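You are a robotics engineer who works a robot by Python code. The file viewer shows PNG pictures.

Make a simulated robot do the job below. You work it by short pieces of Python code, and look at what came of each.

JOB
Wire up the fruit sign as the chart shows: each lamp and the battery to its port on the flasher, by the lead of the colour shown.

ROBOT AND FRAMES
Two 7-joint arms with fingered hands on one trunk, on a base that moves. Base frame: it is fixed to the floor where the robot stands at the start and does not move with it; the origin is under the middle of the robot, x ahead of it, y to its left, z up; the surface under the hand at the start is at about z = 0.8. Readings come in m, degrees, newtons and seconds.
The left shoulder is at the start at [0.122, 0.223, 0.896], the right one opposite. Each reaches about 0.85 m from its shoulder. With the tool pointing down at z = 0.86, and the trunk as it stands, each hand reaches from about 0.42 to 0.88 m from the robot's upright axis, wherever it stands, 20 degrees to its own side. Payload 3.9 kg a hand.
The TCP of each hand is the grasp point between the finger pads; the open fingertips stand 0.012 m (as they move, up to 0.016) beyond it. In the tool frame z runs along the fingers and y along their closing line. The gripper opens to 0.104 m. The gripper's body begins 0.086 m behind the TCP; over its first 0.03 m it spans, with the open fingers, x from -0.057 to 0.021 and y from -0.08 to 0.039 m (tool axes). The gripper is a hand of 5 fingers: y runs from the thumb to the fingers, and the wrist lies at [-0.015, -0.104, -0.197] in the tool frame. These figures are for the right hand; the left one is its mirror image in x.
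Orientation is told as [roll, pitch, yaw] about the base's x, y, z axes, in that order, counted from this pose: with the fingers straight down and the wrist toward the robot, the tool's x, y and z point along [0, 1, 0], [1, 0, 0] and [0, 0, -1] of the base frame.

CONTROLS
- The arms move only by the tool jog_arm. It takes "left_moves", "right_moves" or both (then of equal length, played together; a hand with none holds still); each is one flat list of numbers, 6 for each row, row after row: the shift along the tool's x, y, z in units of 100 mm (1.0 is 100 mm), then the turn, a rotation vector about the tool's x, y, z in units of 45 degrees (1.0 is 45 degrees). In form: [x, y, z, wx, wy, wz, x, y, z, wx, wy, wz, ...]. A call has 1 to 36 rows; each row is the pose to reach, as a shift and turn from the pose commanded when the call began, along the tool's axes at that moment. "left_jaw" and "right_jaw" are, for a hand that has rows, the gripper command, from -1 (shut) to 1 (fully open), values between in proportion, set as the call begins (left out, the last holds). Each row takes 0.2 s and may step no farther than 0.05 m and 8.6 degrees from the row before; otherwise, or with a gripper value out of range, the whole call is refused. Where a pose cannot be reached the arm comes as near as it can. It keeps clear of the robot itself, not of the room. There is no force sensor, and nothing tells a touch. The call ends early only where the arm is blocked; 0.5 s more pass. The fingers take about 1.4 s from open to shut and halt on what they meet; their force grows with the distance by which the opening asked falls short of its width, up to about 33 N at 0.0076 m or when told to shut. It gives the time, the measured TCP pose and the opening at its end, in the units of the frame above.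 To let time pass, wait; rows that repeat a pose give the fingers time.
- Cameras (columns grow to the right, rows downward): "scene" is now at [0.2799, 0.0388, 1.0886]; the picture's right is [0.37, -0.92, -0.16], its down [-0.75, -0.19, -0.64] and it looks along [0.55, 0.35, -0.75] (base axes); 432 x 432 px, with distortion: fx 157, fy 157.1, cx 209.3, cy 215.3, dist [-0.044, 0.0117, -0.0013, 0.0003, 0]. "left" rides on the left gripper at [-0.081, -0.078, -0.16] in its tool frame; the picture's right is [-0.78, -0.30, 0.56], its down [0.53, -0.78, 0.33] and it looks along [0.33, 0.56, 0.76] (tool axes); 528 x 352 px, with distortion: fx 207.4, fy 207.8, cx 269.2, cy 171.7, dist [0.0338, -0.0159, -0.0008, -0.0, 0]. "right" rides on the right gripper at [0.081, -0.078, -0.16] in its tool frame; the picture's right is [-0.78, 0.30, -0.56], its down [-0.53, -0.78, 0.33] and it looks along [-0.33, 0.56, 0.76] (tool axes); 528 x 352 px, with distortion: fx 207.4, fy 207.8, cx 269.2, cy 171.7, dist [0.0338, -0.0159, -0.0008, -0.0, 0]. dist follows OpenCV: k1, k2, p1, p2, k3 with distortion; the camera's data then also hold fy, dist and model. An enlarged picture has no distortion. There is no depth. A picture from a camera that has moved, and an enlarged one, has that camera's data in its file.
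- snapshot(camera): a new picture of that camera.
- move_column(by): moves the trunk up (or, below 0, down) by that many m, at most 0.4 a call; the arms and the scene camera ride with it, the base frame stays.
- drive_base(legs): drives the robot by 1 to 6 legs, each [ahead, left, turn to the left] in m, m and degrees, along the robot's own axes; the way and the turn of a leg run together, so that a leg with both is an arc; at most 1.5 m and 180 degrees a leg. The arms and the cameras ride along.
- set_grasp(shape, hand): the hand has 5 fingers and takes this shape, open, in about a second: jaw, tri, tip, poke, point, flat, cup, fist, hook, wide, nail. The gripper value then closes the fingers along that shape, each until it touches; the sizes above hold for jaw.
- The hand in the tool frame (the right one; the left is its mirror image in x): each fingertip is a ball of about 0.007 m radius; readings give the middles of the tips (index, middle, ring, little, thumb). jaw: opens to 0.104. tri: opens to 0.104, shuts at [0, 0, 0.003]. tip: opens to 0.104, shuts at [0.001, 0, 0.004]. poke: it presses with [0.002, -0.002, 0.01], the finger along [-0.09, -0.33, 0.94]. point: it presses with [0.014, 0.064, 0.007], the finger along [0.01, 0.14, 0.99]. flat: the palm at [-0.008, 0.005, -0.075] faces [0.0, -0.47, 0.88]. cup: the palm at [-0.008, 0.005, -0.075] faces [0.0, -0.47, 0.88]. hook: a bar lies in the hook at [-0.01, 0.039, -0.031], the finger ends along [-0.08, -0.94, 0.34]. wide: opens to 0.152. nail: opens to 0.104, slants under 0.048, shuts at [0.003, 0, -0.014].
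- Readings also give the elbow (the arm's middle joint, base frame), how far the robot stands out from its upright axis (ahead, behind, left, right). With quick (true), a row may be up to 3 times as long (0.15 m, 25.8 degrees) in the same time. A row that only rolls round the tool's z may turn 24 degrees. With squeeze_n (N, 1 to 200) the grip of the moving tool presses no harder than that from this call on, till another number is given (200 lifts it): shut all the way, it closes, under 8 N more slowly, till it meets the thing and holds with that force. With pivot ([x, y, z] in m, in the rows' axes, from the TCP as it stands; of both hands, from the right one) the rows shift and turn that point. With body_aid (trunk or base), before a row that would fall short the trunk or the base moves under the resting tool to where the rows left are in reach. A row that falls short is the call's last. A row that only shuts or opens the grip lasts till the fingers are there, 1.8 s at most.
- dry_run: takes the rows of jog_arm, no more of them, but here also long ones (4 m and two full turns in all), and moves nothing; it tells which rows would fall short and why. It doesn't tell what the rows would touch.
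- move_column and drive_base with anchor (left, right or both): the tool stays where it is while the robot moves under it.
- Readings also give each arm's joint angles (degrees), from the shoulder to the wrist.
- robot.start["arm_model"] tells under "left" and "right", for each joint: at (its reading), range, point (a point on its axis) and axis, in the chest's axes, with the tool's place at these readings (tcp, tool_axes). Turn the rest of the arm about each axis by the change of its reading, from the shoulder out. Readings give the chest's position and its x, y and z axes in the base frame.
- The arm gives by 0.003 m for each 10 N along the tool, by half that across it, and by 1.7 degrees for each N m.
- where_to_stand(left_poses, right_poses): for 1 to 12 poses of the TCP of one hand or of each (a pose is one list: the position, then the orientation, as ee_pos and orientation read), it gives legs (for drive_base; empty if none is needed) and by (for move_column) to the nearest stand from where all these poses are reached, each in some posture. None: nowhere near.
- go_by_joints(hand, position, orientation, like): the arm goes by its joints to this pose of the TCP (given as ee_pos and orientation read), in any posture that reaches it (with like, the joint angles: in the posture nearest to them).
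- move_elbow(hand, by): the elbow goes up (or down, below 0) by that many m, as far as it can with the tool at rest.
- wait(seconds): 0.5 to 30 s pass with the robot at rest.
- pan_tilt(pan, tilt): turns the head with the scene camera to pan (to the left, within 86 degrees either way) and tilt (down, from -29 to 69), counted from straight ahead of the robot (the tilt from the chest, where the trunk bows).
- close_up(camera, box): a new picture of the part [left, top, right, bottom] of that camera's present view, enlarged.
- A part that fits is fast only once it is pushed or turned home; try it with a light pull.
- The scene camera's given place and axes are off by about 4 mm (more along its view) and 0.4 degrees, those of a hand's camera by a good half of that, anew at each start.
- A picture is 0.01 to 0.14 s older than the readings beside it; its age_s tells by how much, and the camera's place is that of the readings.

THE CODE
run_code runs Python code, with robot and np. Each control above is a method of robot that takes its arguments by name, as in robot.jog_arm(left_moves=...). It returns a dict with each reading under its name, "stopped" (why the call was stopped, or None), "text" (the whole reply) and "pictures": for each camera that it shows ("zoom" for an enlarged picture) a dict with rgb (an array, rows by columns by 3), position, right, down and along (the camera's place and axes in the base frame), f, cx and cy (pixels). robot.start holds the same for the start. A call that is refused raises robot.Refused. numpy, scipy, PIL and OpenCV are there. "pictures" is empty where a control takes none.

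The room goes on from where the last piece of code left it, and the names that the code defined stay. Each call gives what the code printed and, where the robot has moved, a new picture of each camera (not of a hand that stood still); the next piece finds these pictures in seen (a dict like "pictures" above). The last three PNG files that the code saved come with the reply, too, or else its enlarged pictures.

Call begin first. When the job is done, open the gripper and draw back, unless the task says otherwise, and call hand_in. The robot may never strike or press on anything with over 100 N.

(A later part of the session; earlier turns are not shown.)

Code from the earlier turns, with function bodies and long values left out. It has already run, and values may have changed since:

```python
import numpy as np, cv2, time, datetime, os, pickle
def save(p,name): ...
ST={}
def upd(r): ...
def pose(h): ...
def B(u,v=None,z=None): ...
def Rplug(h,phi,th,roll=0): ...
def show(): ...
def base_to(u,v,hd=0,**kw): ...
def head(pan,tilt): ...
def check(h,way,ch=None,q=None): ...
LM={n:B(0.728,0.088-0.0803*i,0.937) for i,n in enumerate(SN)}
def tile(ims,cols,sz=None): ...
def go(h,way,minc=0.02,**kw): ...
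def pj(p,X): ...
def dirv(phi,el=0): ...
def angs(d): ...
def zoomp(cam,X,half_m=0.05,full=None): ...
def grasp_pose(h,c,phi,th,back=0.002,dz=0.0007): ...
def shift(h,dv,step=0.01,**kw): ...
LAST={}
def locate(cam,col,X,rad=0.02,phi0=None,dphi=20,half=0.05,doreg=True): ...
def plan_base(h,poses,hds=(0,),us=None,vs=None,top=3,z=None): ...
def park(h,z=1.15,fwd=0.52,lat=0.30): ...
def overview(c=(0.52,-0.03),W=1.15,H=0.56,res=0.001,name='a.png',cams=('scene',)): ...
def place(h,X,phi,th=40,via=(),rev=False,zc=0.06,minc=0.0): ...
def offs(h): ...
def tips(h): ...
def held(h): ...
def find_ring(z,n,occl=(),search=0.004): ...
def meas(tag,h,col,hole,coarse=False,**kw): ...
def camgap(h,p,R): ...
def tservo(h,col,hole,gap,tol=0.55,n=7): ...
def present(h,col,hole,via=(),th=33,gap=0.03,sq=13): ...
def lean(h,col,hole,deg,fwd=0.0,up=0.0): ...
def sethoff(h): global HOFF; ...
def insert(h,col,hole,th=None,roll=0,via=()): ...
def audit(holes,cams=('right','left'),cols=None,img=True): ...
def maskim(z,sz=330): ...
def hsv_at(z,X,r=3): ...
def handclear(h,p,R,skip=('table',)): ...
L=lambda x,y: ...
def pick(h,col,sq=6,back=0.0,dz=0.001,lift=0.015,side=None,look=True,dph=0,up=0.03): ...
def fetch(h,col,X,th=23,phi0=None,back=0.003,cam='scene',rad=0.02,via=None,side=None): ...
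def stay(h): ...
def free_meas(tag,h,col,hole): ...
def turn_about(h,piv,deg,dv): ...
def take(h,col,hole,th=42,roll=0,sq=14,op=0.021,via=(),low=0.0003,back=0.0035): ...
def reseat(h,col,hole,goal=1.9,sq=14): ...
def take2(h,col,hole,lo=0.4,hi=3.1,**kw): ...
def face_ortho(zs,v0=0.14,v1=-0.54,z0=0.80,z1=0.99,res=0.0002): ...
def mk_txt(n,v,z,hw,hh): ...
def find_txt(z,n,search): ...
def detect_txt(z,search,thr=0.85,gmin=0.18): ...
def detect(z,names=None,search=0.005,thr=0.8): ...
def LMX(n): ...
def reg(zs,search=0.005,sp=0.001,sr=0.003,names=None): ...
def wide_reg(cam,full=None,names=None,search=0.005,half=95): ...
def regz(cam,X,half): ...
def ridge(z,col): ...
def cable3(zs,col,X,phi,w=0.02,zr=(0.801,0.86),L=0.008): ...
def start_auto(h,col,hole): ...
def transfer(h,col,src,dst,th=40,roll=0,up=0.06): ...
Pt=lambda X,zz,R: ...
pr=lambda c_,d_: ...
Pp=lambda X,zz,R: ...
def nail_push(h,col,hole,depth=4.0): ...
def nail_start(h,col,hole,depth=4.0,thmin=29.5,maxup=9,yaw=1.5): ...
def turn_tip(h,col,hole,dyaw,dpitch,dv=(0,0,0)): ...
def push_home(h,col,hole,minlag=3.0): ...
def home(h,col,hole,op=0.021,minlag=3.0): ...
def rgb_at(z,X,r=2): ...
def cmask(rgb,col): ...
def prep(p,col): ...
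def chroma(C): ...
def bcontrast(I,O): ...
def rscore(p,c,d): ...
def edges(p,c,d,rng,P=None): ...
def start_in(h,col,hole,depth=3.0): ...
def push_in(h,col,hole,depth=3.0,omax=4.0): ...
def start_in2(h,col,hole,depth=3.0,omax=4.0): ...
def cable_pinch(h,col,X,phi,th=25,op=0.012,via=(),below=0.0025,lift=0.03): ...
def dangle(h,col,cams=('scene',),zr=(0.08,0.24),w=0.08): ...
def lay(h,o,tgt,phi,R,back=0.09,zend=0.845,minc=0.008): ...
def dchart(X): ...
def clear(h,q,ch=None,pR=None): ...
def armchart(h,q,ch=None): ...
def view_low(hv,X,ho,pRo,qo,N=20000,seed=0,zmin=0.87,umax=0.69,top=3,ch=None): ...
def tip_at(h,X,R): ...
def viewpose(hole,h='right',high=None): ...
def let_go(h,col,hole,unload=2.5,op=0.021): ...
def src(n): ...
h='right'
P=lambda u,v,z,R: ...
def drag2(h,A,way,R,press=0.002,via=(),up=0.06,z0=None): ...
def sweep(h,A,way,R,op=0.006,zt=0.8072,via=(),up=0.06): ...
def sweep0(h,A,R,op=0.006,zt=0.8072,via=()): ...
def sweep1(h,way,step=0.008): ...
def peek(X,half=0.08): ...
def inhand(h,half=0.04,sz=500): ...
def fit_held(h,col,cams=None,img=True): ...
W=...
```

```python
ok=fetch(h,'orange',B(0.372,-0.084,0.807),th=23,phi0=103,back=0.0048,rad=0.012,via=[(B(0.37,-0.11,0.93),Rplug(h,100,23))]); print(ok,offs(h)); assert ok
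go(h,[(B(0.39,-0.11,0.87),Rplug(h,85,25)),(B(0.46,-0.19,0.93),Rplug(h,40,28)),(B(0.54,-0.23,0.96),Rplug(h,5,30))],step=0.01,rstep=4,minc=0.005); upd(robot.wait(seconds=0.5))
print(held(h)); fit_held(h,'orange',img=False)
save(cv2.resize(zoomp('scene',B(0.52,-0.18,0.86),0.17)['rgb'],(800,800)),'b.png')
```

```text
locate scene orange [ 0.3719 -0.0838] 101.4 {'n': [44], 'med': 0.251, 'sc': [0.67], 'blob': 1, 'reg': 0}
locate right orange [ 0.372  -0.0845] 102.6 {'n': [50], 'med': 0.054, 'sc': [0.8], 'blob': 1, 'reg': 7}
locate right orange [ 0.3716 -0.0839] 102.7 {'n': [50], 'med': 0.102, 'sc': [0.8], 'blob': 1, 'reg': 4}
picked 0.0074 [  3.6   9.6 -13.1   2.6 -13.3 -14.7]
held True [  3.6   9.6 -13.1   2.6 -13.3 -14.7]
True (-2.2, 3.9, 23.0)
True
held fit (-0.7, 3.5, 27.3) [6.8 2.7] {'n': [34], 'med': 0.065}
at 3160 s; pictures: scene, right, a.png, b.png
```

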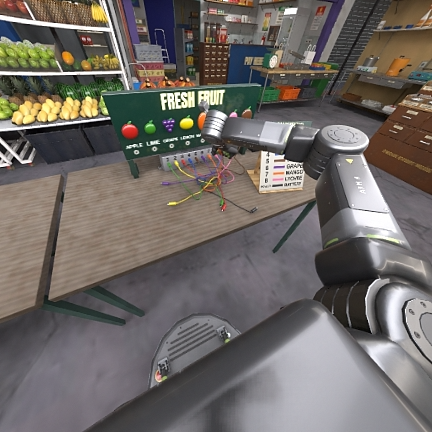

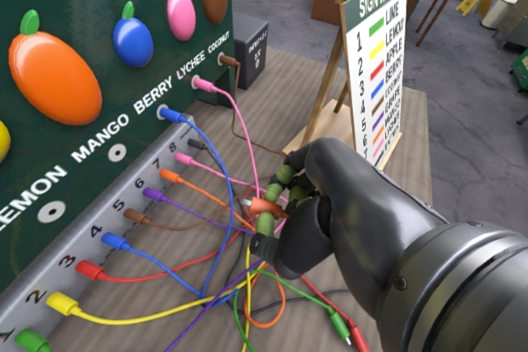

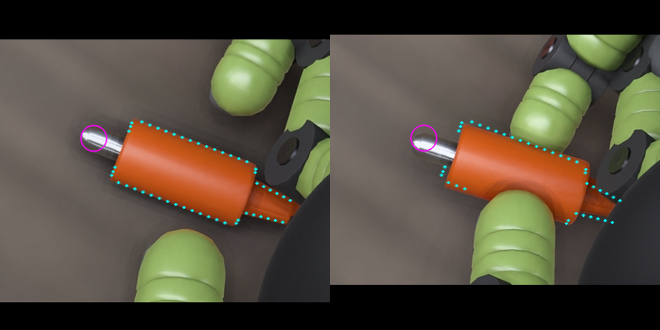

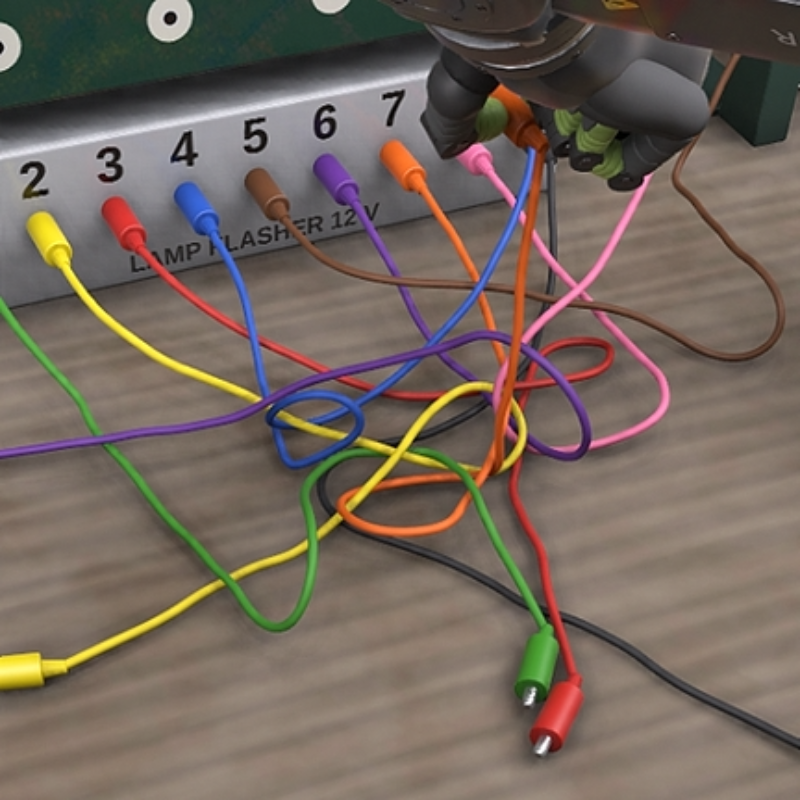

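```python
base_to(-0.02,0.10,0,anchor='right'); print(held(h)); head(-25,42)
present(h,'orange','mango',via=[],th=31)
```

```text
True
first tip [-30.3  -2.9   1.5] ang 1.1 7.8 hold (-1.2, 3.0, 23.5) n [29, 18] med 0.06 reg [11, 17] op 7.0
second tip [-30.6  -2.7   1.7] ang 2.2 7.7 hold (-1.0, 2.8, 23.6) n [27, 18] med 0.06 reg [11, 17] op 7.0
at 3174 s; pictures: scene, right, left, a.png
```

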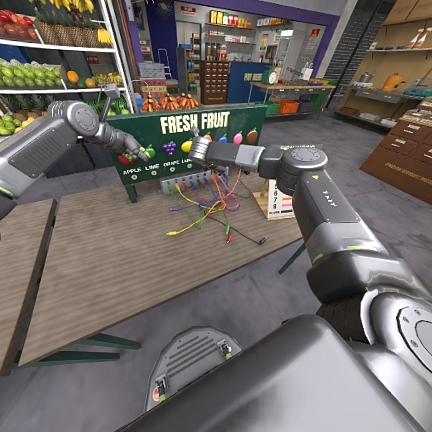

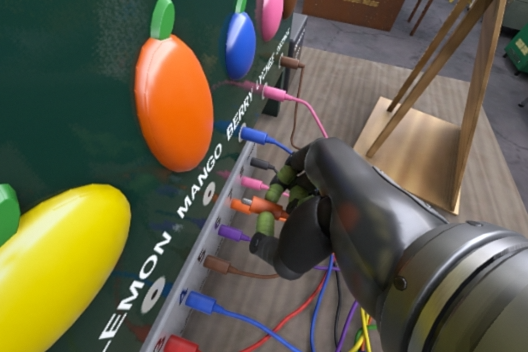

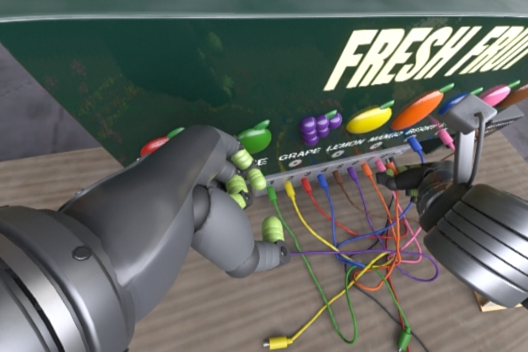

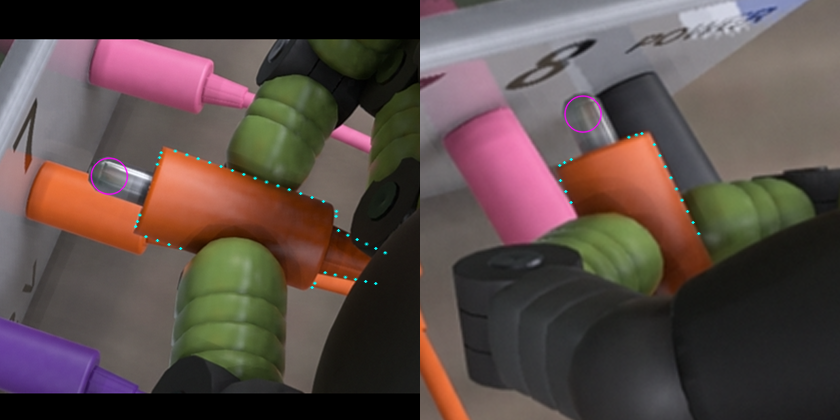

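```python
ok=start_auto(h,'orange','mango'); print(ok)
if ok: print(let_go(h,'orange','mango',unload=2.0,op=0.024))
```

```text
lean 28.5 camera gap at start 0.0348
near tip [-7.3  1.1 -0.8] ang 4.4 5.6 hold (-1.3, 2.0, 22.7) n [28, 14] med 0.07 reg [4, 18] op 7.3
servo tip [-1.1 -0.5  0.7] ang 1.0 6.2 hold (-1.8, 2.5, 22.1) n [34, 13] med 0.27 reg [2, 19] op 7.3
Traceback (most recent call last):
  File "code327", line 1, in <module>
    ok=start_auto(h,'orange','mango'); print(ok)
  File "code194", line 6, in start_auto
    return nail_start(h,col,hole,thmin=thmin,maxup=13.5,yaw=yaw)
  File "code212", line 15, in nail_start
    assert tservo(h,col,hole,0.0014,tol=0.6),'servo'
           ~~~~~~^^^^^^^^^^^^^^^^^^^^^^^^^^^
RuntimeError: poor fit
at 3181 s; pictures: scene, right, a.png
```

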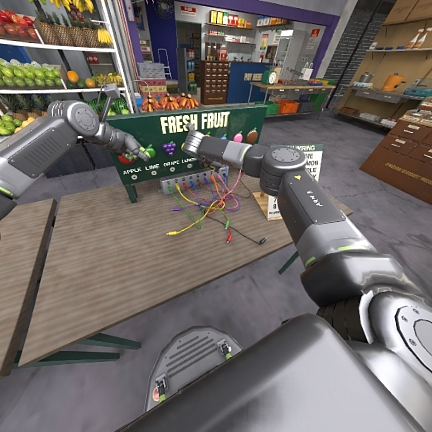

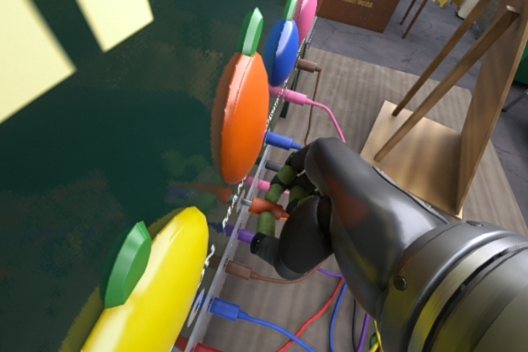

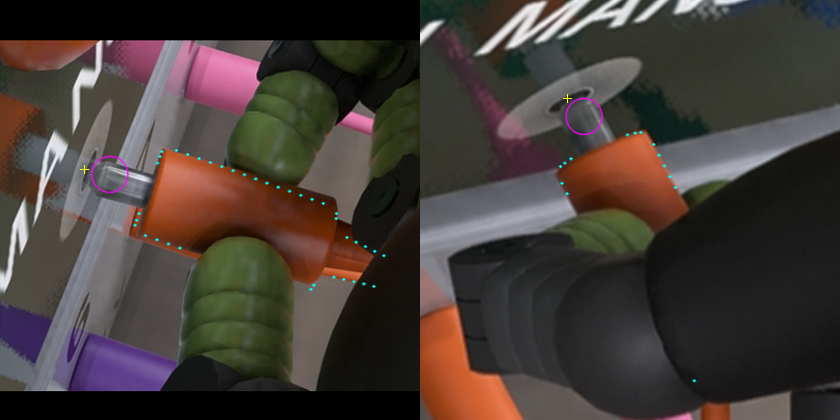

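```python
_ed2=edges; SAME=[]
def edges(p,c,d,rng,P=None):
    S,O,N,K,E,ni=_ed2(p,c,d,rng,P)
    if len(S)==0 or not SAME: return S,O,N,K,E,ni
    x=pj(p,c+S[:,None]*d+O); ok=np.ones(len(S),bool)
    for A,Bq,r in SAME:
        a,b=pj(p,A),pj(p,Bq); rp=r*p['f']/max(0.02,((A+Bq)/2-p['position'])@p['along']); t=np.clip((x-a)@(b-a)/((b-a)@(b-a)),0,1)
        ok&=np.linalg.norm(x-(a+t[:,None]*(b-a)),axis=1)>rp
    return S[ok],O[ok],N[ok],K[ok],E[ok],ni[ok]
def same(port=None):
    SAME.clear()
    if port: SAME.extend([(LM[port]-dirv(0)*0.004,LM[port]-dirv(0)*0.024,0.0095),(LM[port]-dirv(0)*0.024,LM[port]-dirv(0)*0.07+[0,0,-0.004],0.006)])
same('p7')
meas('chk',h,'orange','mango'); meas('chk',h,'orange','mango')
```

```text
chk tip [-1.1 -0.2  0.5] ang 4.2 6.6 hold (-2.3, 2.4, 21.7) n [21, 13] med 0.04 reg [1, 18] op 7.3
chk tip [-1.  -0.3  0.3] ang 4.2 6.5 hold (-2.4, 2.4, 21.8) n [21, 13] med 0.03 reg [1, 18] op 7.3
at 3182 s; pictures: a.png
```

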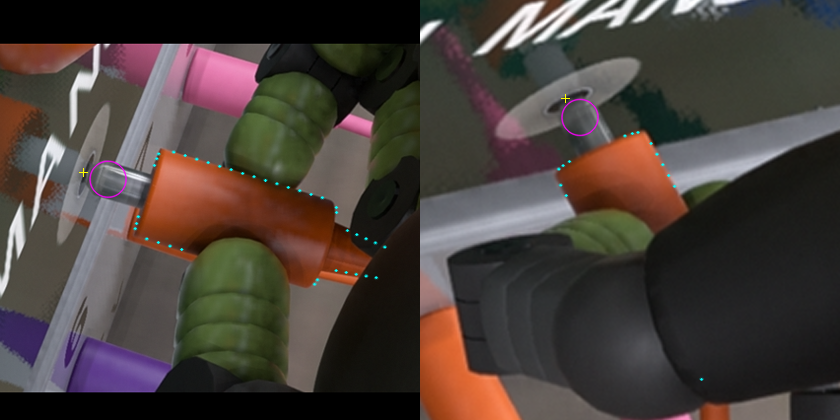

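```python
shift(h,B(-0.004,0,0),0.003); meas('back',h,'orange','mango')
ok=nail_start(h,'orange','mango',thmin=31,maxup=13.5,yaw=2); print(ok)
if ok: print(let_go(h,'orange','mango',unload=2.0,op=0.024))
```

```text
back tip [-5.3 -0.1  1.3] ang 4.1 6.5 hold (-1.0, 2.3, 21.9) n [20, 14] med 0.03 reg [5, 18] op 7.3
lean 31 camera gap at start 0.0385
near tip [-6.7 -0.4 -0.6] ang 1.4 8.9 hold (-1.5, 2.3, 22.1) n [21, 14] med 0.04 reg [4, 18] op 7.3
servo tip [-1.6 -0.6 -0.6] ang 1.0 8.8 hold (-1.9, 2.5, 22.2) n [21, 14] med 0.04 reg [5, 18] op 7.3
servo tip [-0.6 -0.8 -0.9] ang -0.3 8.3 hold (-2.3, 2.8, 22.7) n [25, 14] med 0.06 reg [5, 18] op 7.4
servo tip [-1.2 -0.1  0.1] ang -1.0 9.3 hold (-1.9, 2.8, 21.7) n [22, 14] med 0.05 reg [4, 18] op 7.4
push 1.4 tip [-0.  -0.6 -0.6] ang -1.3 9.7 hold (-2.2, 2.6, 21.3) n [21, 13] med 0.08 reg [5, 18] op 7.5
push 0.0 tip [ 0.2 -0.3 -0.2] ang -1.7 7.6 hold (-2.6, 2.6, 23.3) n [23, 13] med 0.06 reg [5, 18] op 7.1
push 1.4 tip [ 0.7 -0.4 -0.2] ang -1.7 6.7 hold (-1.8, 2.6, 24.3) n [24, 13] med 0.05 reg [5, 18] op 6.8
push 1.4 tip [ 2.  -0.3  0.1] ang -0.1 8.2 hold (-1.6, 2.1, 22.8) n [24, 12] med 0.04 reg [3, 18] op 6.8
push 1.7 tip [ 2.4 -1.  -1. ] ang -1.5 5.7 hold (-1.9, 2.1, 25.3) n [23, 13] med 0.04 reg [4, 18] op 6.8
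push 1.7 tip [3.2 0.  0.6] ang 0.2 5.7 hold (-1.9, 1.6, 25.2) n [23, 12] med 0.06 reg [2, 18] op 6.8
push 1.7 tip [ 4.3 -1.  -0.5] ang 0.4 3.9 hold (-2.5, 0.9, 26.9) n [22, 11] med 0.05 reg [1, 17] op 7.0
camera gap 0.0249
True
seat mango orange tip [4.  0.2 0.5] ang -0.5 5.1 {'n': [25, 21], 'med': 0.043, 'sc': [0.75, 0.3]}
[4.0458 0.2356 0.52  ]
at 3198 s; pictures: scene, right, a.png
```

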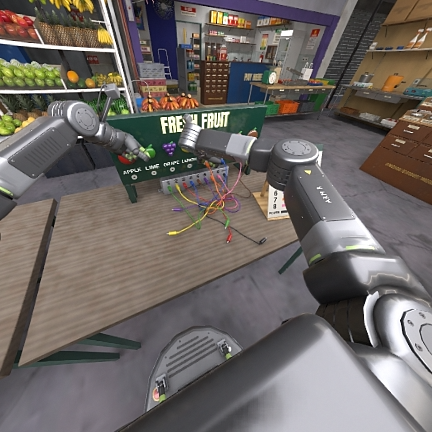

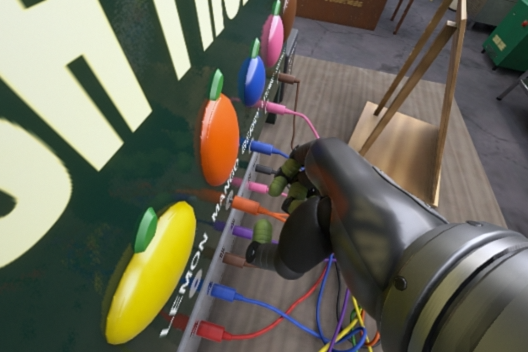

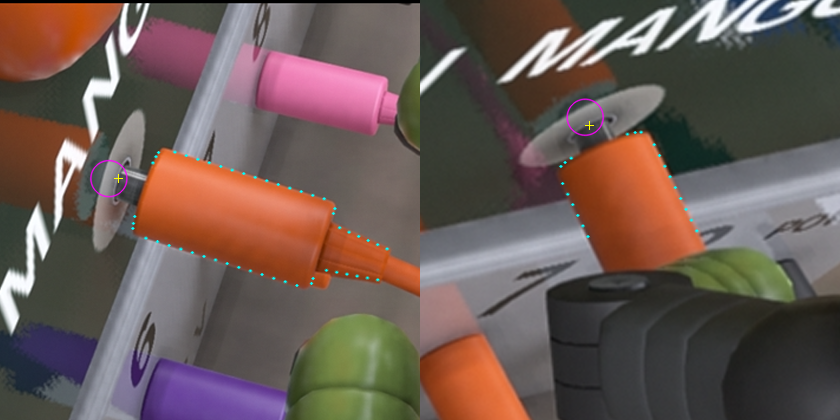

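```python
o=take2(h,'orange','mango',lo=-0.3,hi=2.4,low=0.0005); print(o,tips(h))
print(home(h,'orange','mango'))
```

```text
seat mango orange tip [ 4.  -0.   0.2] ang -1.0 4.7 {'n': [29, 50], 'med': 0.1, 'sc': [0.46, 0.79]}
regrasp err [1.6088 0.4452 0.2502] 8
regrasp err [-0.479   0.2822  0.8083]
held tip [3.9 0.2 0.5] ang 1.0 5.6 hold (-0.4, 3.5, 36.4) n [26, 13] med 0.06 reg [11, 20] op 6.8
again with 0.0013800000000000002
seat mango orange tip [ 4.  -0.   0.3] ang 1.0 5.8 {'n': [34, 50], 'med': 0.084, 'sc': [0.57, 0.79]}
regrasp err [ 0.9777 -0.4389  0.2125] 8
held tip [3.7 0.3 0.2] ang 5.4 3.1 hold (2.9, 3.1, 39.1) n [30, 13] med 0.08 reg [9, 20] op 8.1
again with 0.0009400000000000002
seat mango orange tip [3.7 0.  0.1] ang 1.3 4.6 {'n': [33, 50], 'med': 0.085, 'sc': [0.62, 0.79]}
regrasp err [-0.9992  0.5417 -0.0492] 8
regrasp err [-1.049   0.3403  0.4509]
held tip [ 3.6 -0.4 -0.3] ang 2.0 3.1 hold (0.9, 4.1, 39.0) n [26, 15] med 0.07 reg [11, 20] op 11.8
(0.9, 4.1, 39.0) [  1.3  11.9   2.8  -0.3 -10.5   3.8]
push 0.5 tip [ 3.6  0.  -0. ] ang 3.6 3.3 hold (0.7, 3.7, 38.7) n [31, 15] med 0.07 reg [11, 20] op 11.7
push 2.0 tip [3.7 0.1 0. ] ang 3.9 3.4 hold (0.6, 3.2, 38.6) n [31, 15] med 0.07 reg [11, 20] op 11.7
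push 2.0 tip [3.8 0.1 0.1] ang 4.7 3.4 hold (0.4, 2.4, 38.4) n [31, 15] med 0.07 reg [11, 20] op 11.7
push 2.0 tip [4.8 0.3 0.3] ang 4.2 2.9 hold (0.1, 2.1, 38.8) n [30, 13] med 0.06 reg [11, 20] op 10.9
push 2.0 tip [ 8.7 -0.2  0. ] ang -0.7 0.7 hold (0.4, 3.1, 41.1) n [21, 9] med 0.10 reg [9, 20] op 11.0
push 1.5 tip [ 8.7 -0.2 -0.2] ang -1.1 -0.9 hold (0.8, 2.9, 42.6) n [22, 10] med 0.07 reg [9, 20] op 11.0
lag 4.9
seat mango orange tip [ 8.8 -0.1 -0. ] ang -0.7 0.2 {'n': [32, 40], 'med': 0.088, 'sc': [0.58, 0.63]}
SEATED mango orange
True
at 3244 s; pictures: scene, right, left, a.png
```

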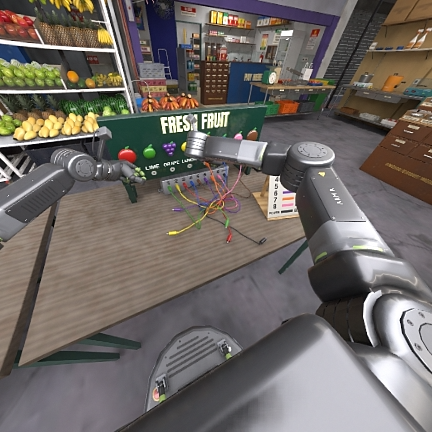

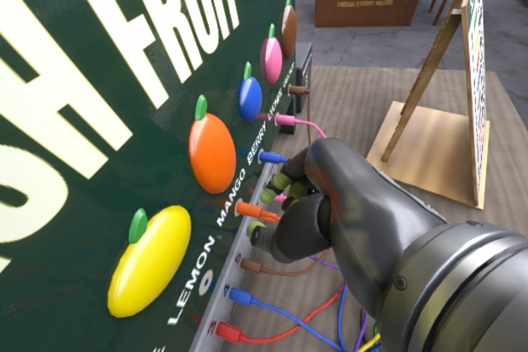

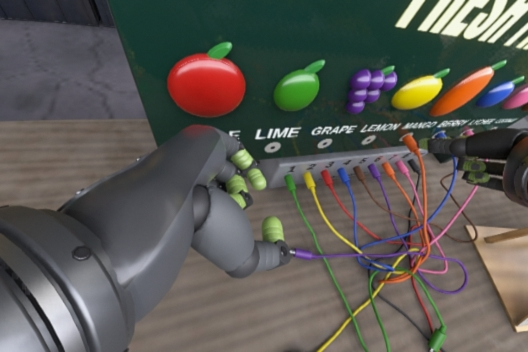

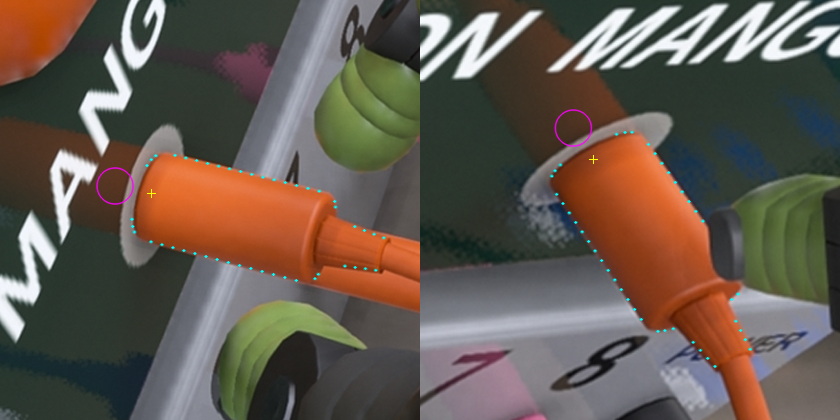

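```python
same()
def clear_out(h='right'):
    p,R=pose(h); go(h,[(p+B(-0.005,0.0,0.05),R),(p+B(-0.06,0.0,0.12),R)],step=0.015,minc=0.003)
clear_out(); park('left',z=1.18); park('right',z=1.2,lat=0.33)
ps=overview(c=(0.51,-0.14),W=0.66,H=0.48,res=0.0006)
z1=zoomp('scene',B(0.55,-0.16,0.83),0.15); save(cv2.resize(z1['rgb'],(1000,1000),interpolation=cv2.INTER_CUBIC),'b.png')
```

```text
at 3253 s; pictures: scene, right, left, a.png, b.png
```

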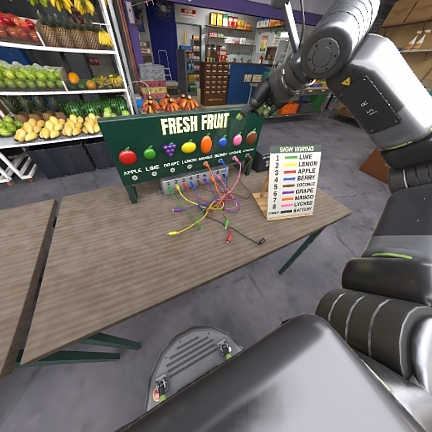

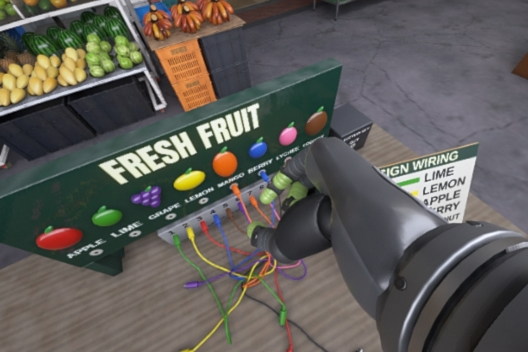

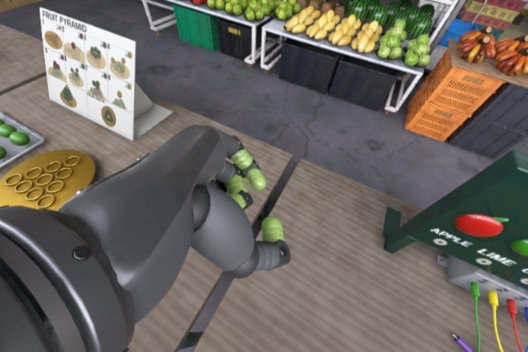

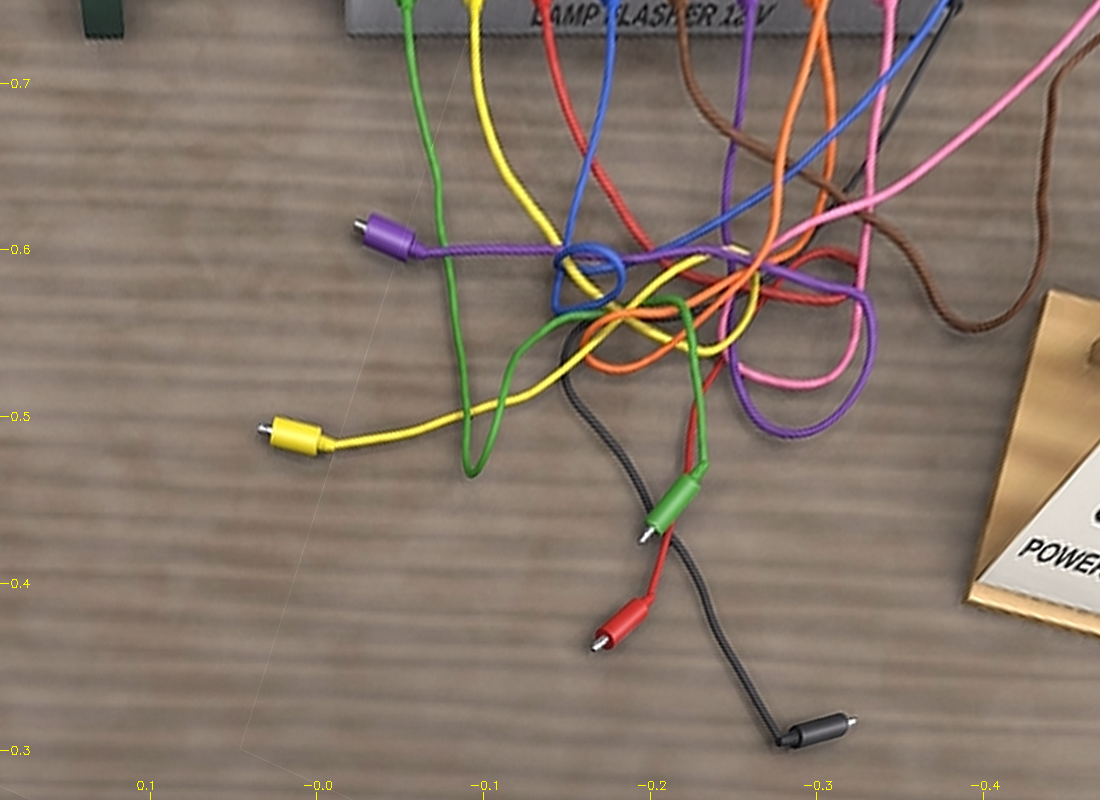

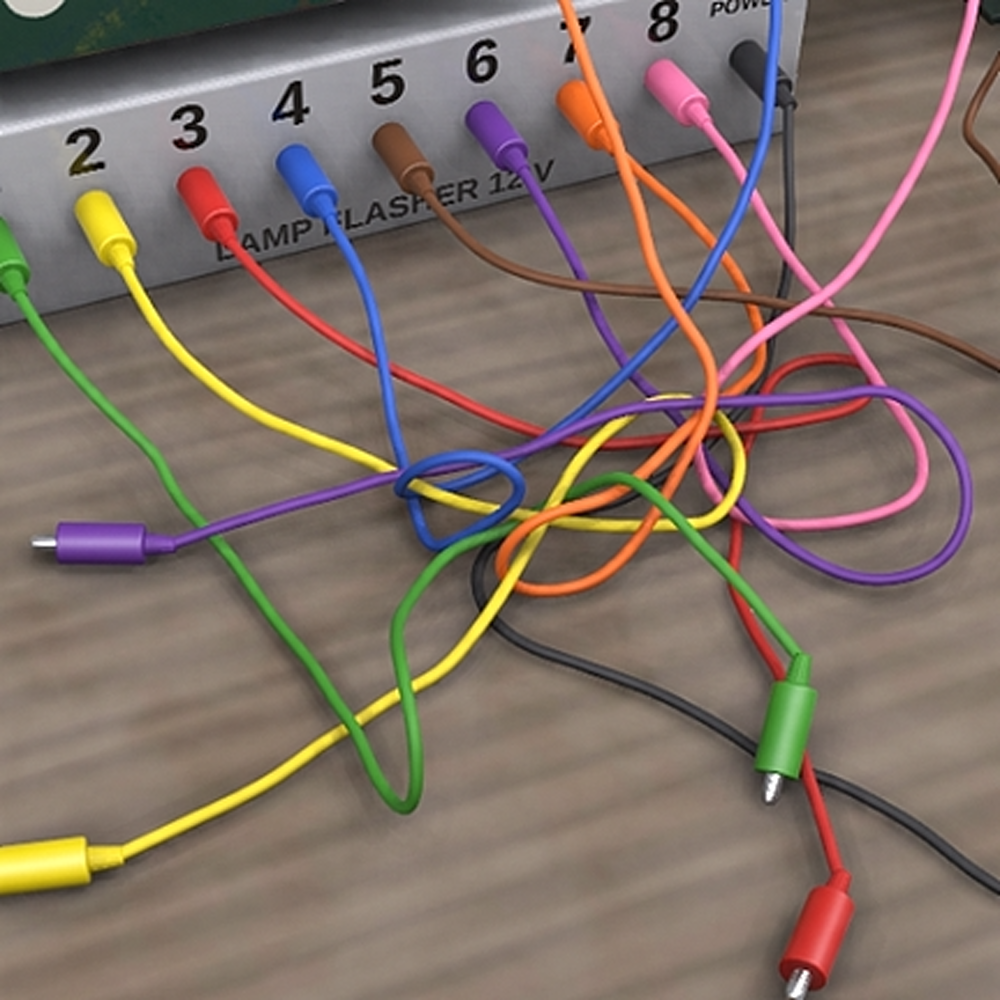

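```python
c,d,z,inf=locate('scene','yellow',B(0.49,0.012,0.807),0.02,85,doreg=True); ph=angs(d)[0]
b=plan_base(h,[grasp_pose(h,c,ph,23),(B(0.42,-0.04,0.83),Rplug(h,100,25)),(B(0.385,-0.11,0.835),Rplug(h,105,25))],us=[-0.2,-0.15,-0.1],vs=[0.1,0.2]); base_to(*b)
ok=fetch(h,'yellow',c,th=23,phi0=ph,back=0.0048,rad=0.012,via=[(B(0.46,-0.08,1.05),Rplug(h,70,25)),(B(0.48,0.0,0.94),Rplug(h,ph,23))]); print(ok,offs(h))
```

```text
locate scene yellow [0.4865 0.0131] 75.0 {'n': [48], 'med': 0.164, 'sc': [0.75], 'blob': 1, 'reg': 19}
  base (np.float64(2.36), (-0.1, 0.1, 0.0), 26, (0.141, 'fore', 'table'), array([  91.,   35., -106.,   96., -138.,   51.,  -73.]))
  base (np.float64(2.31), (-0.017, 0.1, -0.4), 17, (0.142, 'fore', 'table'), array([  90.,   41., -107.,  115., -147.,   60.,  -63.]))
  base (np.float64(2.22), (-0.15, 0.1, 0.0), 20, (0.141, 'fore', 'table'), array([  92.,   30., -106.,   83., -131.,   45.,  -81.]))
locate scene yellow [0.4868 0.013 ] 75.5 {'n': [48], 'med': 0.143, 'sc': [0.76], 'blob': 1, 'reg': 0}
locate right yellow [0.4858 0.0125] 75.8 {'n': [50], 'med': 0.13, 'sc': [0.8], 'blob': 1, 'reg': 7}
locate right yellow [0.485  0.0125] 76.9 {'n': [43], 'med': 0.116, 'sc': [0.71], 'blob': 1, 'reg': 7}
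picked 0.0094 [  3.6  10.1 -13.7   3.9 -12.7 -16.1]
held True [  4.7  10.5 -14.3   3.3 -12.6 -15.3]
True (-2.2, 3.9, 23.0)
at 3271 s; pictures: scene, right, left, a.png
```

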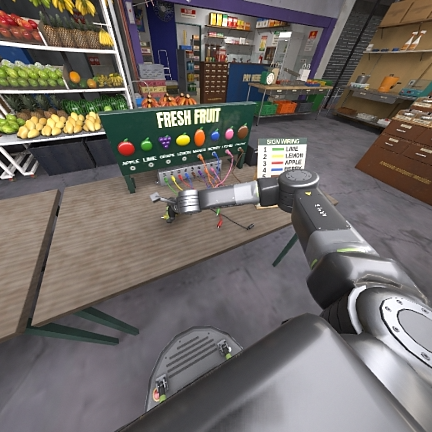

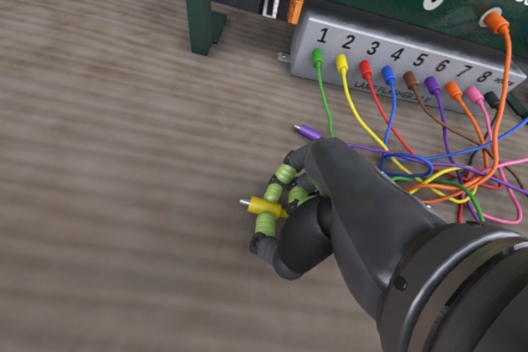

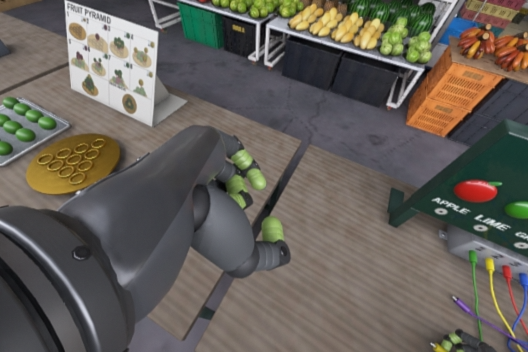

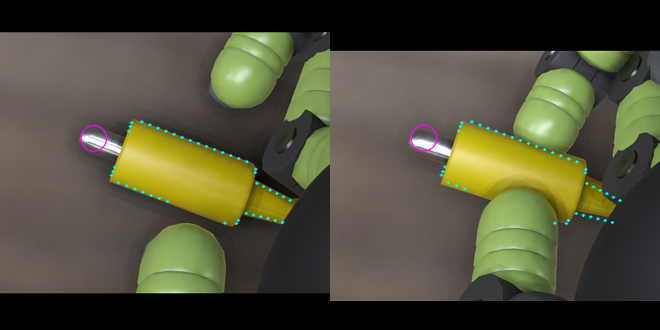

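```python
go(h,[(B(0.43,-0.015,0.825),Rplug(h,90,25)),(B(0.385,-0.065,0.828),Rplug(h,103,25)),(B(0.365,-0.115,0.835),Rplug(h,105,25))],step=0.008,rstep=4,minc=0.005)
go(h,[(B(0.40,-0.15,0.90),Rplug(h,75,27)),(B(0.46,-0.17,0.95),Rplug(h,35,30))],step=0.008,rstep=4,minc=0.005); upd(robot.wait(seconds=0.5))
print(held(h)); fit_held(h,'yellow',img=False)
save(cv2.resize(zoomp('scene',B(0.52,-0.15,0.85),0.17)['rgb'],(800,800)),'a.png')
```

```text
True
held fit (-0.9, 4.2, 25.3) [36.5  4.7] {'n': [26], 'med': 0.132}
at 3282 s; pictures: scene, right, a.png
```

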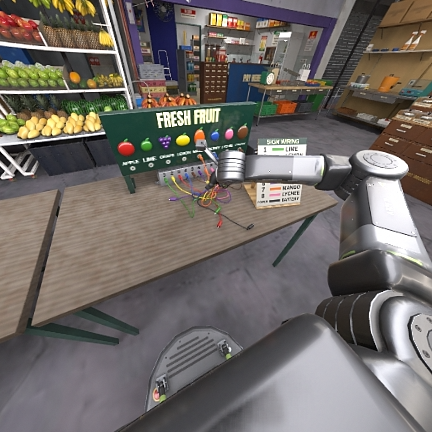

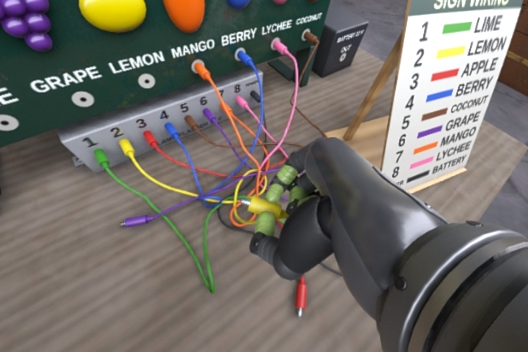

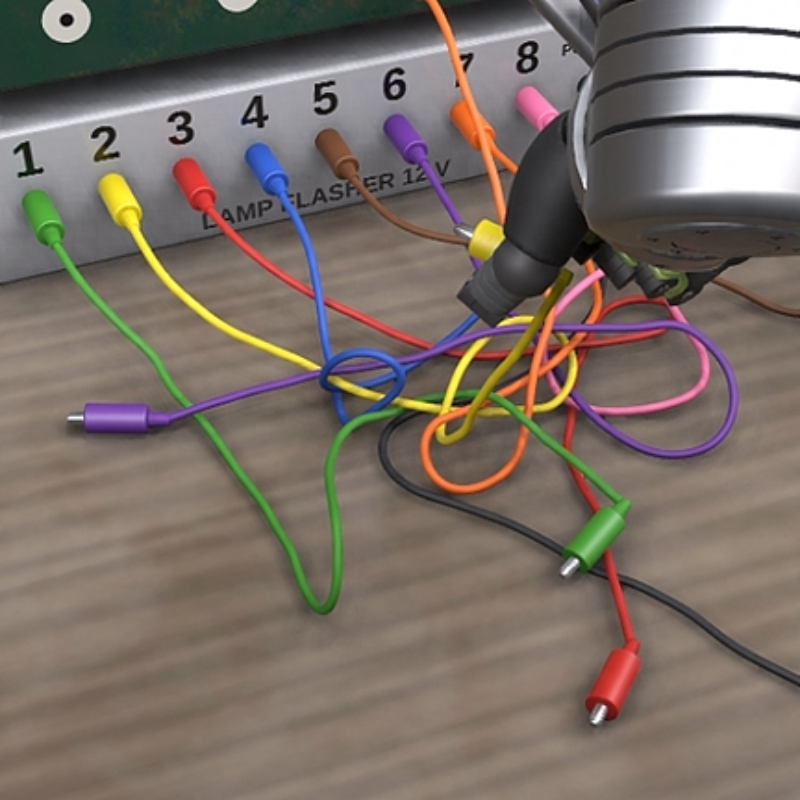

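```python
go(h,[(B(0.54,-0.165,0.96),Rplug(h,5,30))],step=0.008,rstep=4,minc=0.005)
base_to(-0.02,0.14,0,anchor='right'); print(held(h)); same('p2')
present(h,'yellow','lemon',via=[],th=31)
```

```text
True
first tip [-31.7  -2.7   1. ] ang 2.0 7.3 hold (-1.4, 4.1, 23.6) n [31, 17] med 0.09 reg [12, 19] op 8.3
second tip [-31.7  -2.7   0.9] ang 2.0 7.3 hold (-1.4, 4.1, 23.7) n [30, 18] med 0.10 reg [12, 19] op 8.3
at 3295 s; pictures: scene, right, left, a.png
```

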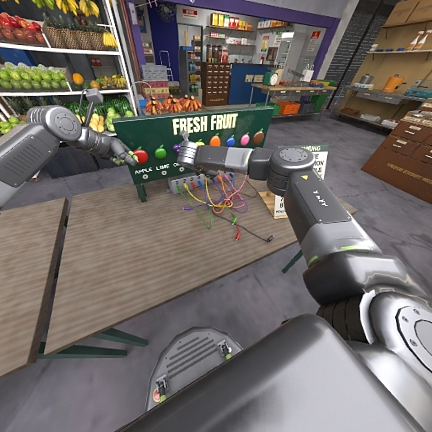

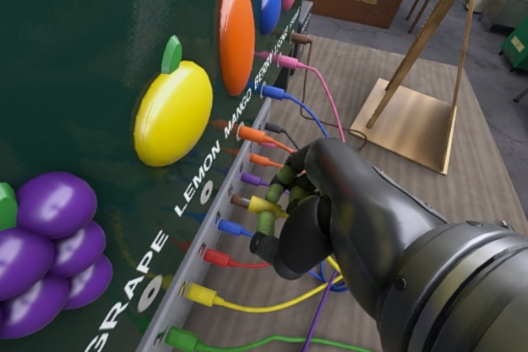

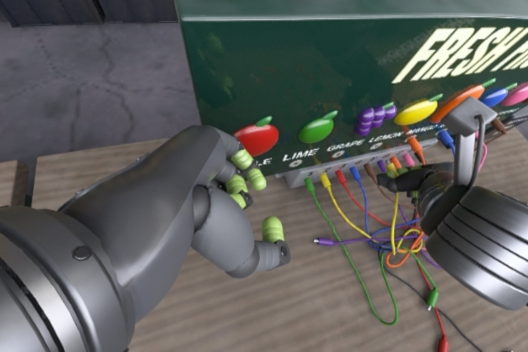

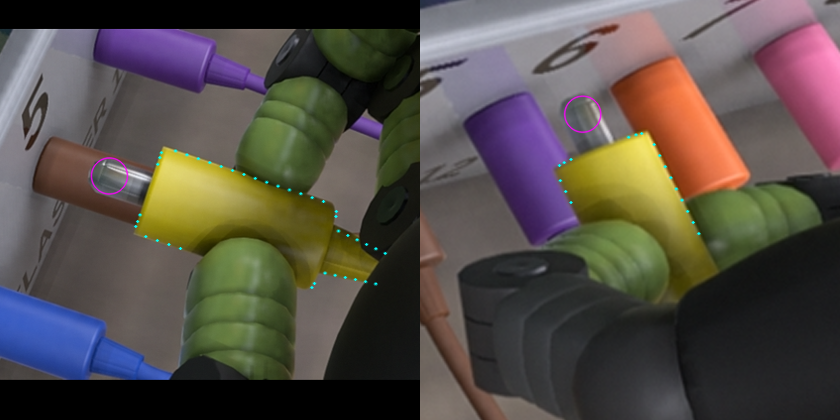

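```python
ok=nail_start(h,'yellow','lemon',thmin=29.5,maxup=13.5,yaw=1.5); print(ok)
if ok: print(let_go(h,'yellow','lemon',unload=2.0,op=0.024))
```

```text
lean 29.5 camera gap at start 0.0392
near tip [-6.   0.   1.9] ang -0.2 9.2 hold (-1.4, 4.1, 20.5) n [29, 14] med 0.11 reg [5, 17] op 7.8
servo tip [-1.9  1.  -0.5] ang -1.6 8.2 hold (-0.9, 4.3, 21.4) n [31, 14] med 0.09 reg [4, 18] op 7.8
servo tip [-1.7 -0.1  0.2] ang -1.3 8.9 hold (-1.0, 4.2, 20.8) n [30, 14] med 0.07 reg [6, 18] op 7.8
push 1.4 tip [-0.5 -0.1  0.5] ang -0.6 8.6 hold (-1.2, 4.2, 21.0) n [24, 14] med 0.09 reg [6, 18] op 7.8
push 1.4 tip [0.2 0.1 0.6] ang -1.1 9.0 hold (-0.5, 3.9, 20.7) n [27, 13] med 0.07 reg [5, 18] op 7.8
push 1.4 tip [0.9 0.1 0.5] ang 0.8 10.2 hold (-0.8, 3.6, 19.5) n [27, 13] med 0.07 reg [6, 18] op 7.7
push 1.7 tip [1.6 0.4 0.9] ang 1.4 10.0 hold (-0.4, 3.1, 19.7) n [25, 13] med 0.06 reg [4, 18] op 7.7
push 1.7 tip [2.2 0.6 1.2] ang 2.1 7.9 hold (0.1, 2.7, 21.7) n [24, 13] med 0.06 reg [4, 18] op 7.8
push 1.7 tip [3.4 1.1 2.1] ang 2.1 8.5 hold (0.2, 2.7, 21.1) n [21, 13] med 0.07 reg [2, 18] op 8.1
push 1.7 tip [4.4 0.5 1.7] ang 2.7 8.0 hold (-0.5, 2.2, 21.6) n [21, 12] med 0.11 reg [2, 18] op 8.3
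camera gap 0.0257
True
seat lemon yellow tip [4.4 0.3 0.6] ang 0.5 4.0 {'n': [50, 23], 'med': 0.085, 'sc': [0.8, 0.33]}
[4.3615 0.3116 0.5644]
at 3309 s; pictures: scene, right, a.png
```

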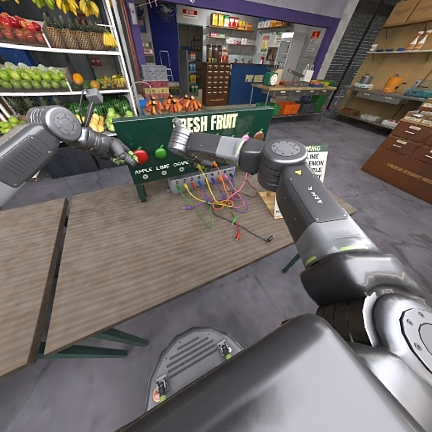

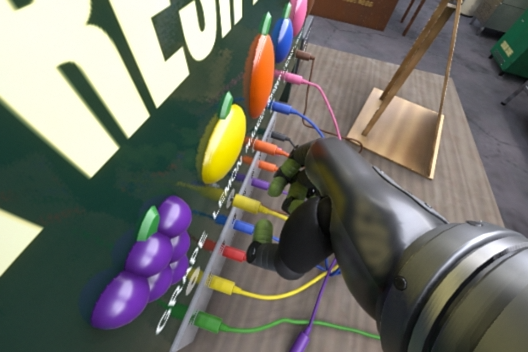

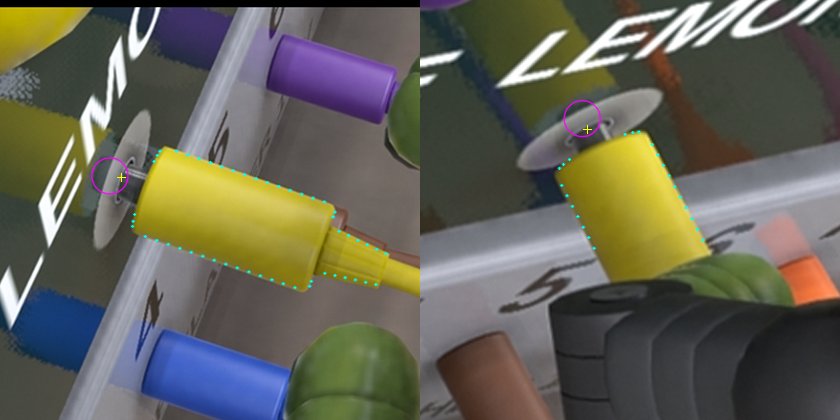

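```python
o=take2(h,'yellow','lemon',lo=-0.5,hi=2.5,low=0.0006); print(o,tips(h))
print(home(h,'yellow','lemon'))
```

```text
seat lemon yellow tip [4.4 0.2 0.4] ang 0.7 4.4 {'n': [45, 50], 'med': 0.098, 'sc': [0.71, 0.78]}
regrasp err [-0.0439 -0.2116 -1.5588] 8
regrasp err [0.5396 0.1148 0.3311]
held tip [4.2 0.3 0.5] ang 3.9 4.3 hold (0.8, 3.2, 37.5) n [30, 13] med 0.07 reg [11, 21] op 10.7
(0.8, 3.2, 37.5) [  3.3  10.8   4.6   0.  -12.1   3.2]
push 0.5 tip [4.3 0.2 0.3] ang 3.7 3.5 hold (0.7, 3.0, 38.3) n [30, 13] med 0.07 reg [11, 21] op 10.6
push 2.0 tip [4.3 0.4 0.4] ang 4.6 1.3 hold (0.4, 2.3, 40.4) n [29, 13] med 0.10 reg [11, 21] op 9.7
push 2.0 tip [4.4 0.3 0.3] ang 3.1 0.4 hold (0.4, 2.1, 41.3) n [29, 12] med 0.09 reg [11, 21] op 9.9
push 2.0 tip [7.4 0.3 0.4] ang 0.8 1.3 hold (0.4, 2.0, 40.3) n [27, 11] med 0.11 reg [9, 21] op 9.8
push 2.0 tip [8.6 0.1 0.1] ang 0.4 1.1 hold (0.1, 1.8, 40.5) n [26, 10] med 0.10 reg [9, 21] op 9.8
push 1.5 tip [8.6 0.2 0.3] ang 0.6 0.7 hold (0.1, 1.3, 40.8) n [26, 10] med 0.08 reg [9, 19] op 9.5
lag 5.6
seat lemon yellow tip [ 8.6 -0.   0.1] ang -0.6 0.3 {'n': [45, 38], 'med': 0.129, 'sc': [0.7, 0.6]}
False
at 3334 s; pictures: scene, right, left, a.png
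```

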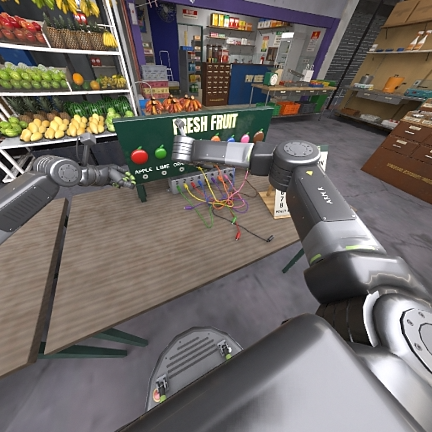

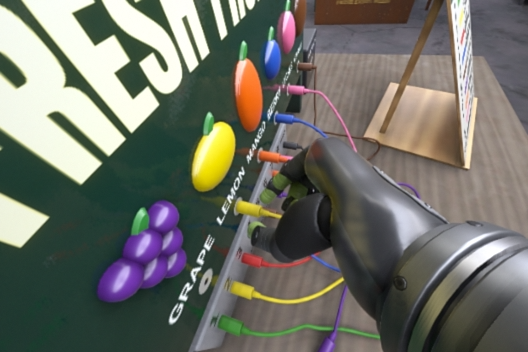

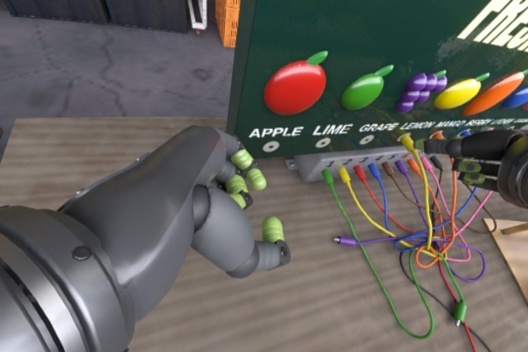

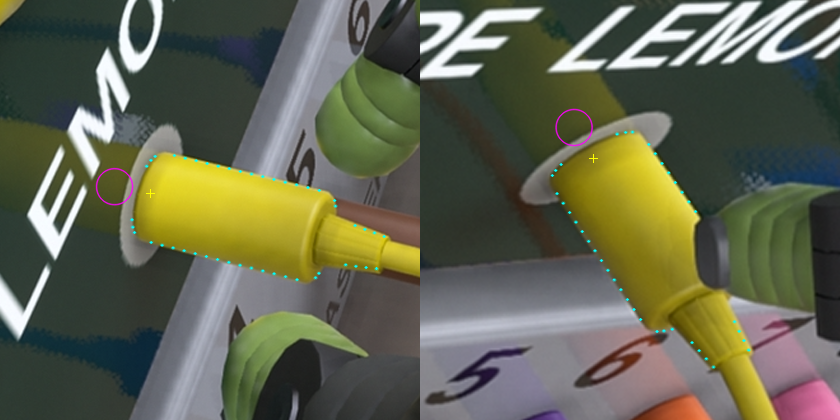

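```python
o=take2(h,'yellow','lemon',lo=-0.5,hi=2.5,low=0.0006); print(o,tips(h))
print(home(h,'yellow','lemon',minlag=6.5))
```

```text
seat lemon yellow tip [ 8.7 -0.2 -0.1] ang -0.9 -0.0 {'n': [46, 47], 'med': 0.097, 'sc': [0.71, 0.73]}
regrasp err [ 0.308  -0.3435  0.1214] 8
held tip [ 8.3 -0.1  0.1] ang -1.2 0.3 hold (0.6, 2.6, 41.9) n [26, 10] med 0.10 reg [9, 20] op 8.1
(0.6, 2.6, 41.9) [ -0.5   9.5   3.6   2.  -13.2   2.6]
push 1.5 tip [7.  0.1 0.9] ang -2.0 2.8 hold (-3.5, 0.8, 39.7) n [6, 4] med 0.06 reg [8, 20] op 8.1
Traceback (most recent call last):
  File "code338", line 2, in <module>
    print(home(h,'yellow','lemon',minlag=6.5))
          ~~~~^^^^^^^^^^^^^^^^^^^^^^^^^^^^^^^
  File "code218", line 10, in home
    ok=push_home(h,col,hole,minlag); e=let_go(h,col,hole,unload=float(np.clip(LAST['lag']*0.3,0.3,1.5)),op=op)
  File "code218", line 5, in push_home
    e2=push(h,col,hole,st,np.radians(yaw)*24*0.6,np.radians(pit)*24*0.5); lag+=st-(e2[0]-e[0]); e=e2; extra+=flush
RuntimeError: poor fit
at 3342 s; pictures: scene, right, a.png
```

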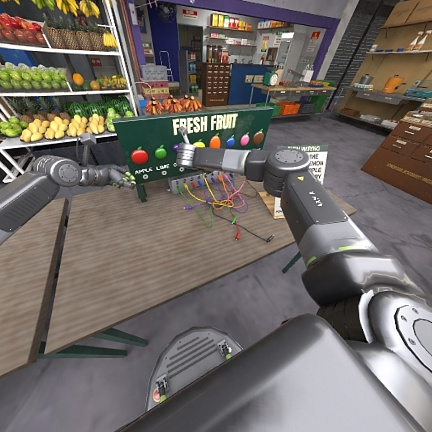

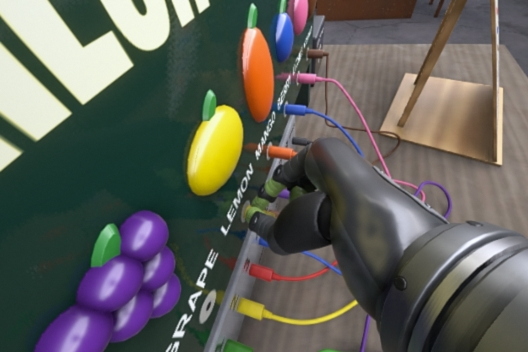

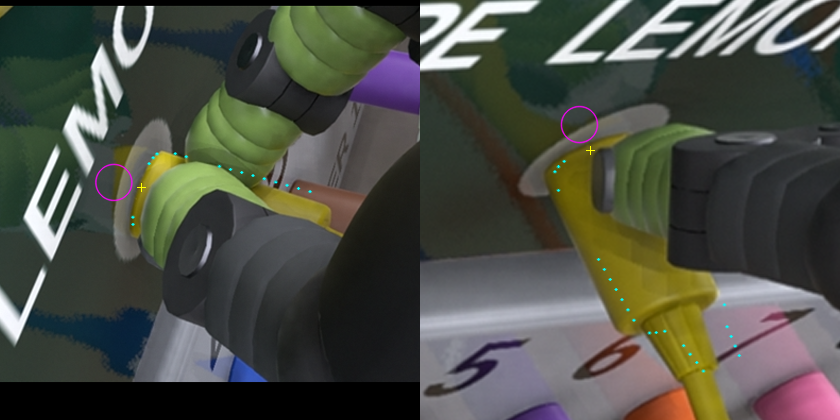

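```python
print(tips(h),ST['right_opening'])
shift(h,B(-0.002,0,0.003),0.002)
print(let_go(h,'yellow','lemon',unload=0,op=0.021))
r_=audit(['lemon','mango'],cols={'lemon':'yellow','mango':'orange'},img=False)
```

```text
[  4.    8.4   4.1   5.8 -10.6   2.3] 0.0081
seat lemon yellow tip [7.5 0.  0.6] ang -0.4 6.4 {'n': [43, 50], 'med': 0.105, 'sc': [0.69, 0.78]}
[7.4622 0.0294 0.6324]
audit lemon yellow depth 7.48 v 0.4 z 1.0 ang -0.5 6.1 {'n': [43, 50], 'med': 0.103}
audit mango orange depth 8.55 v 0.0 z -0.2 ang -3.0 -2.9 {'n': [44, 8], 'med': 0.08}
at 3348 s; pictures: scene, right, a.png
```

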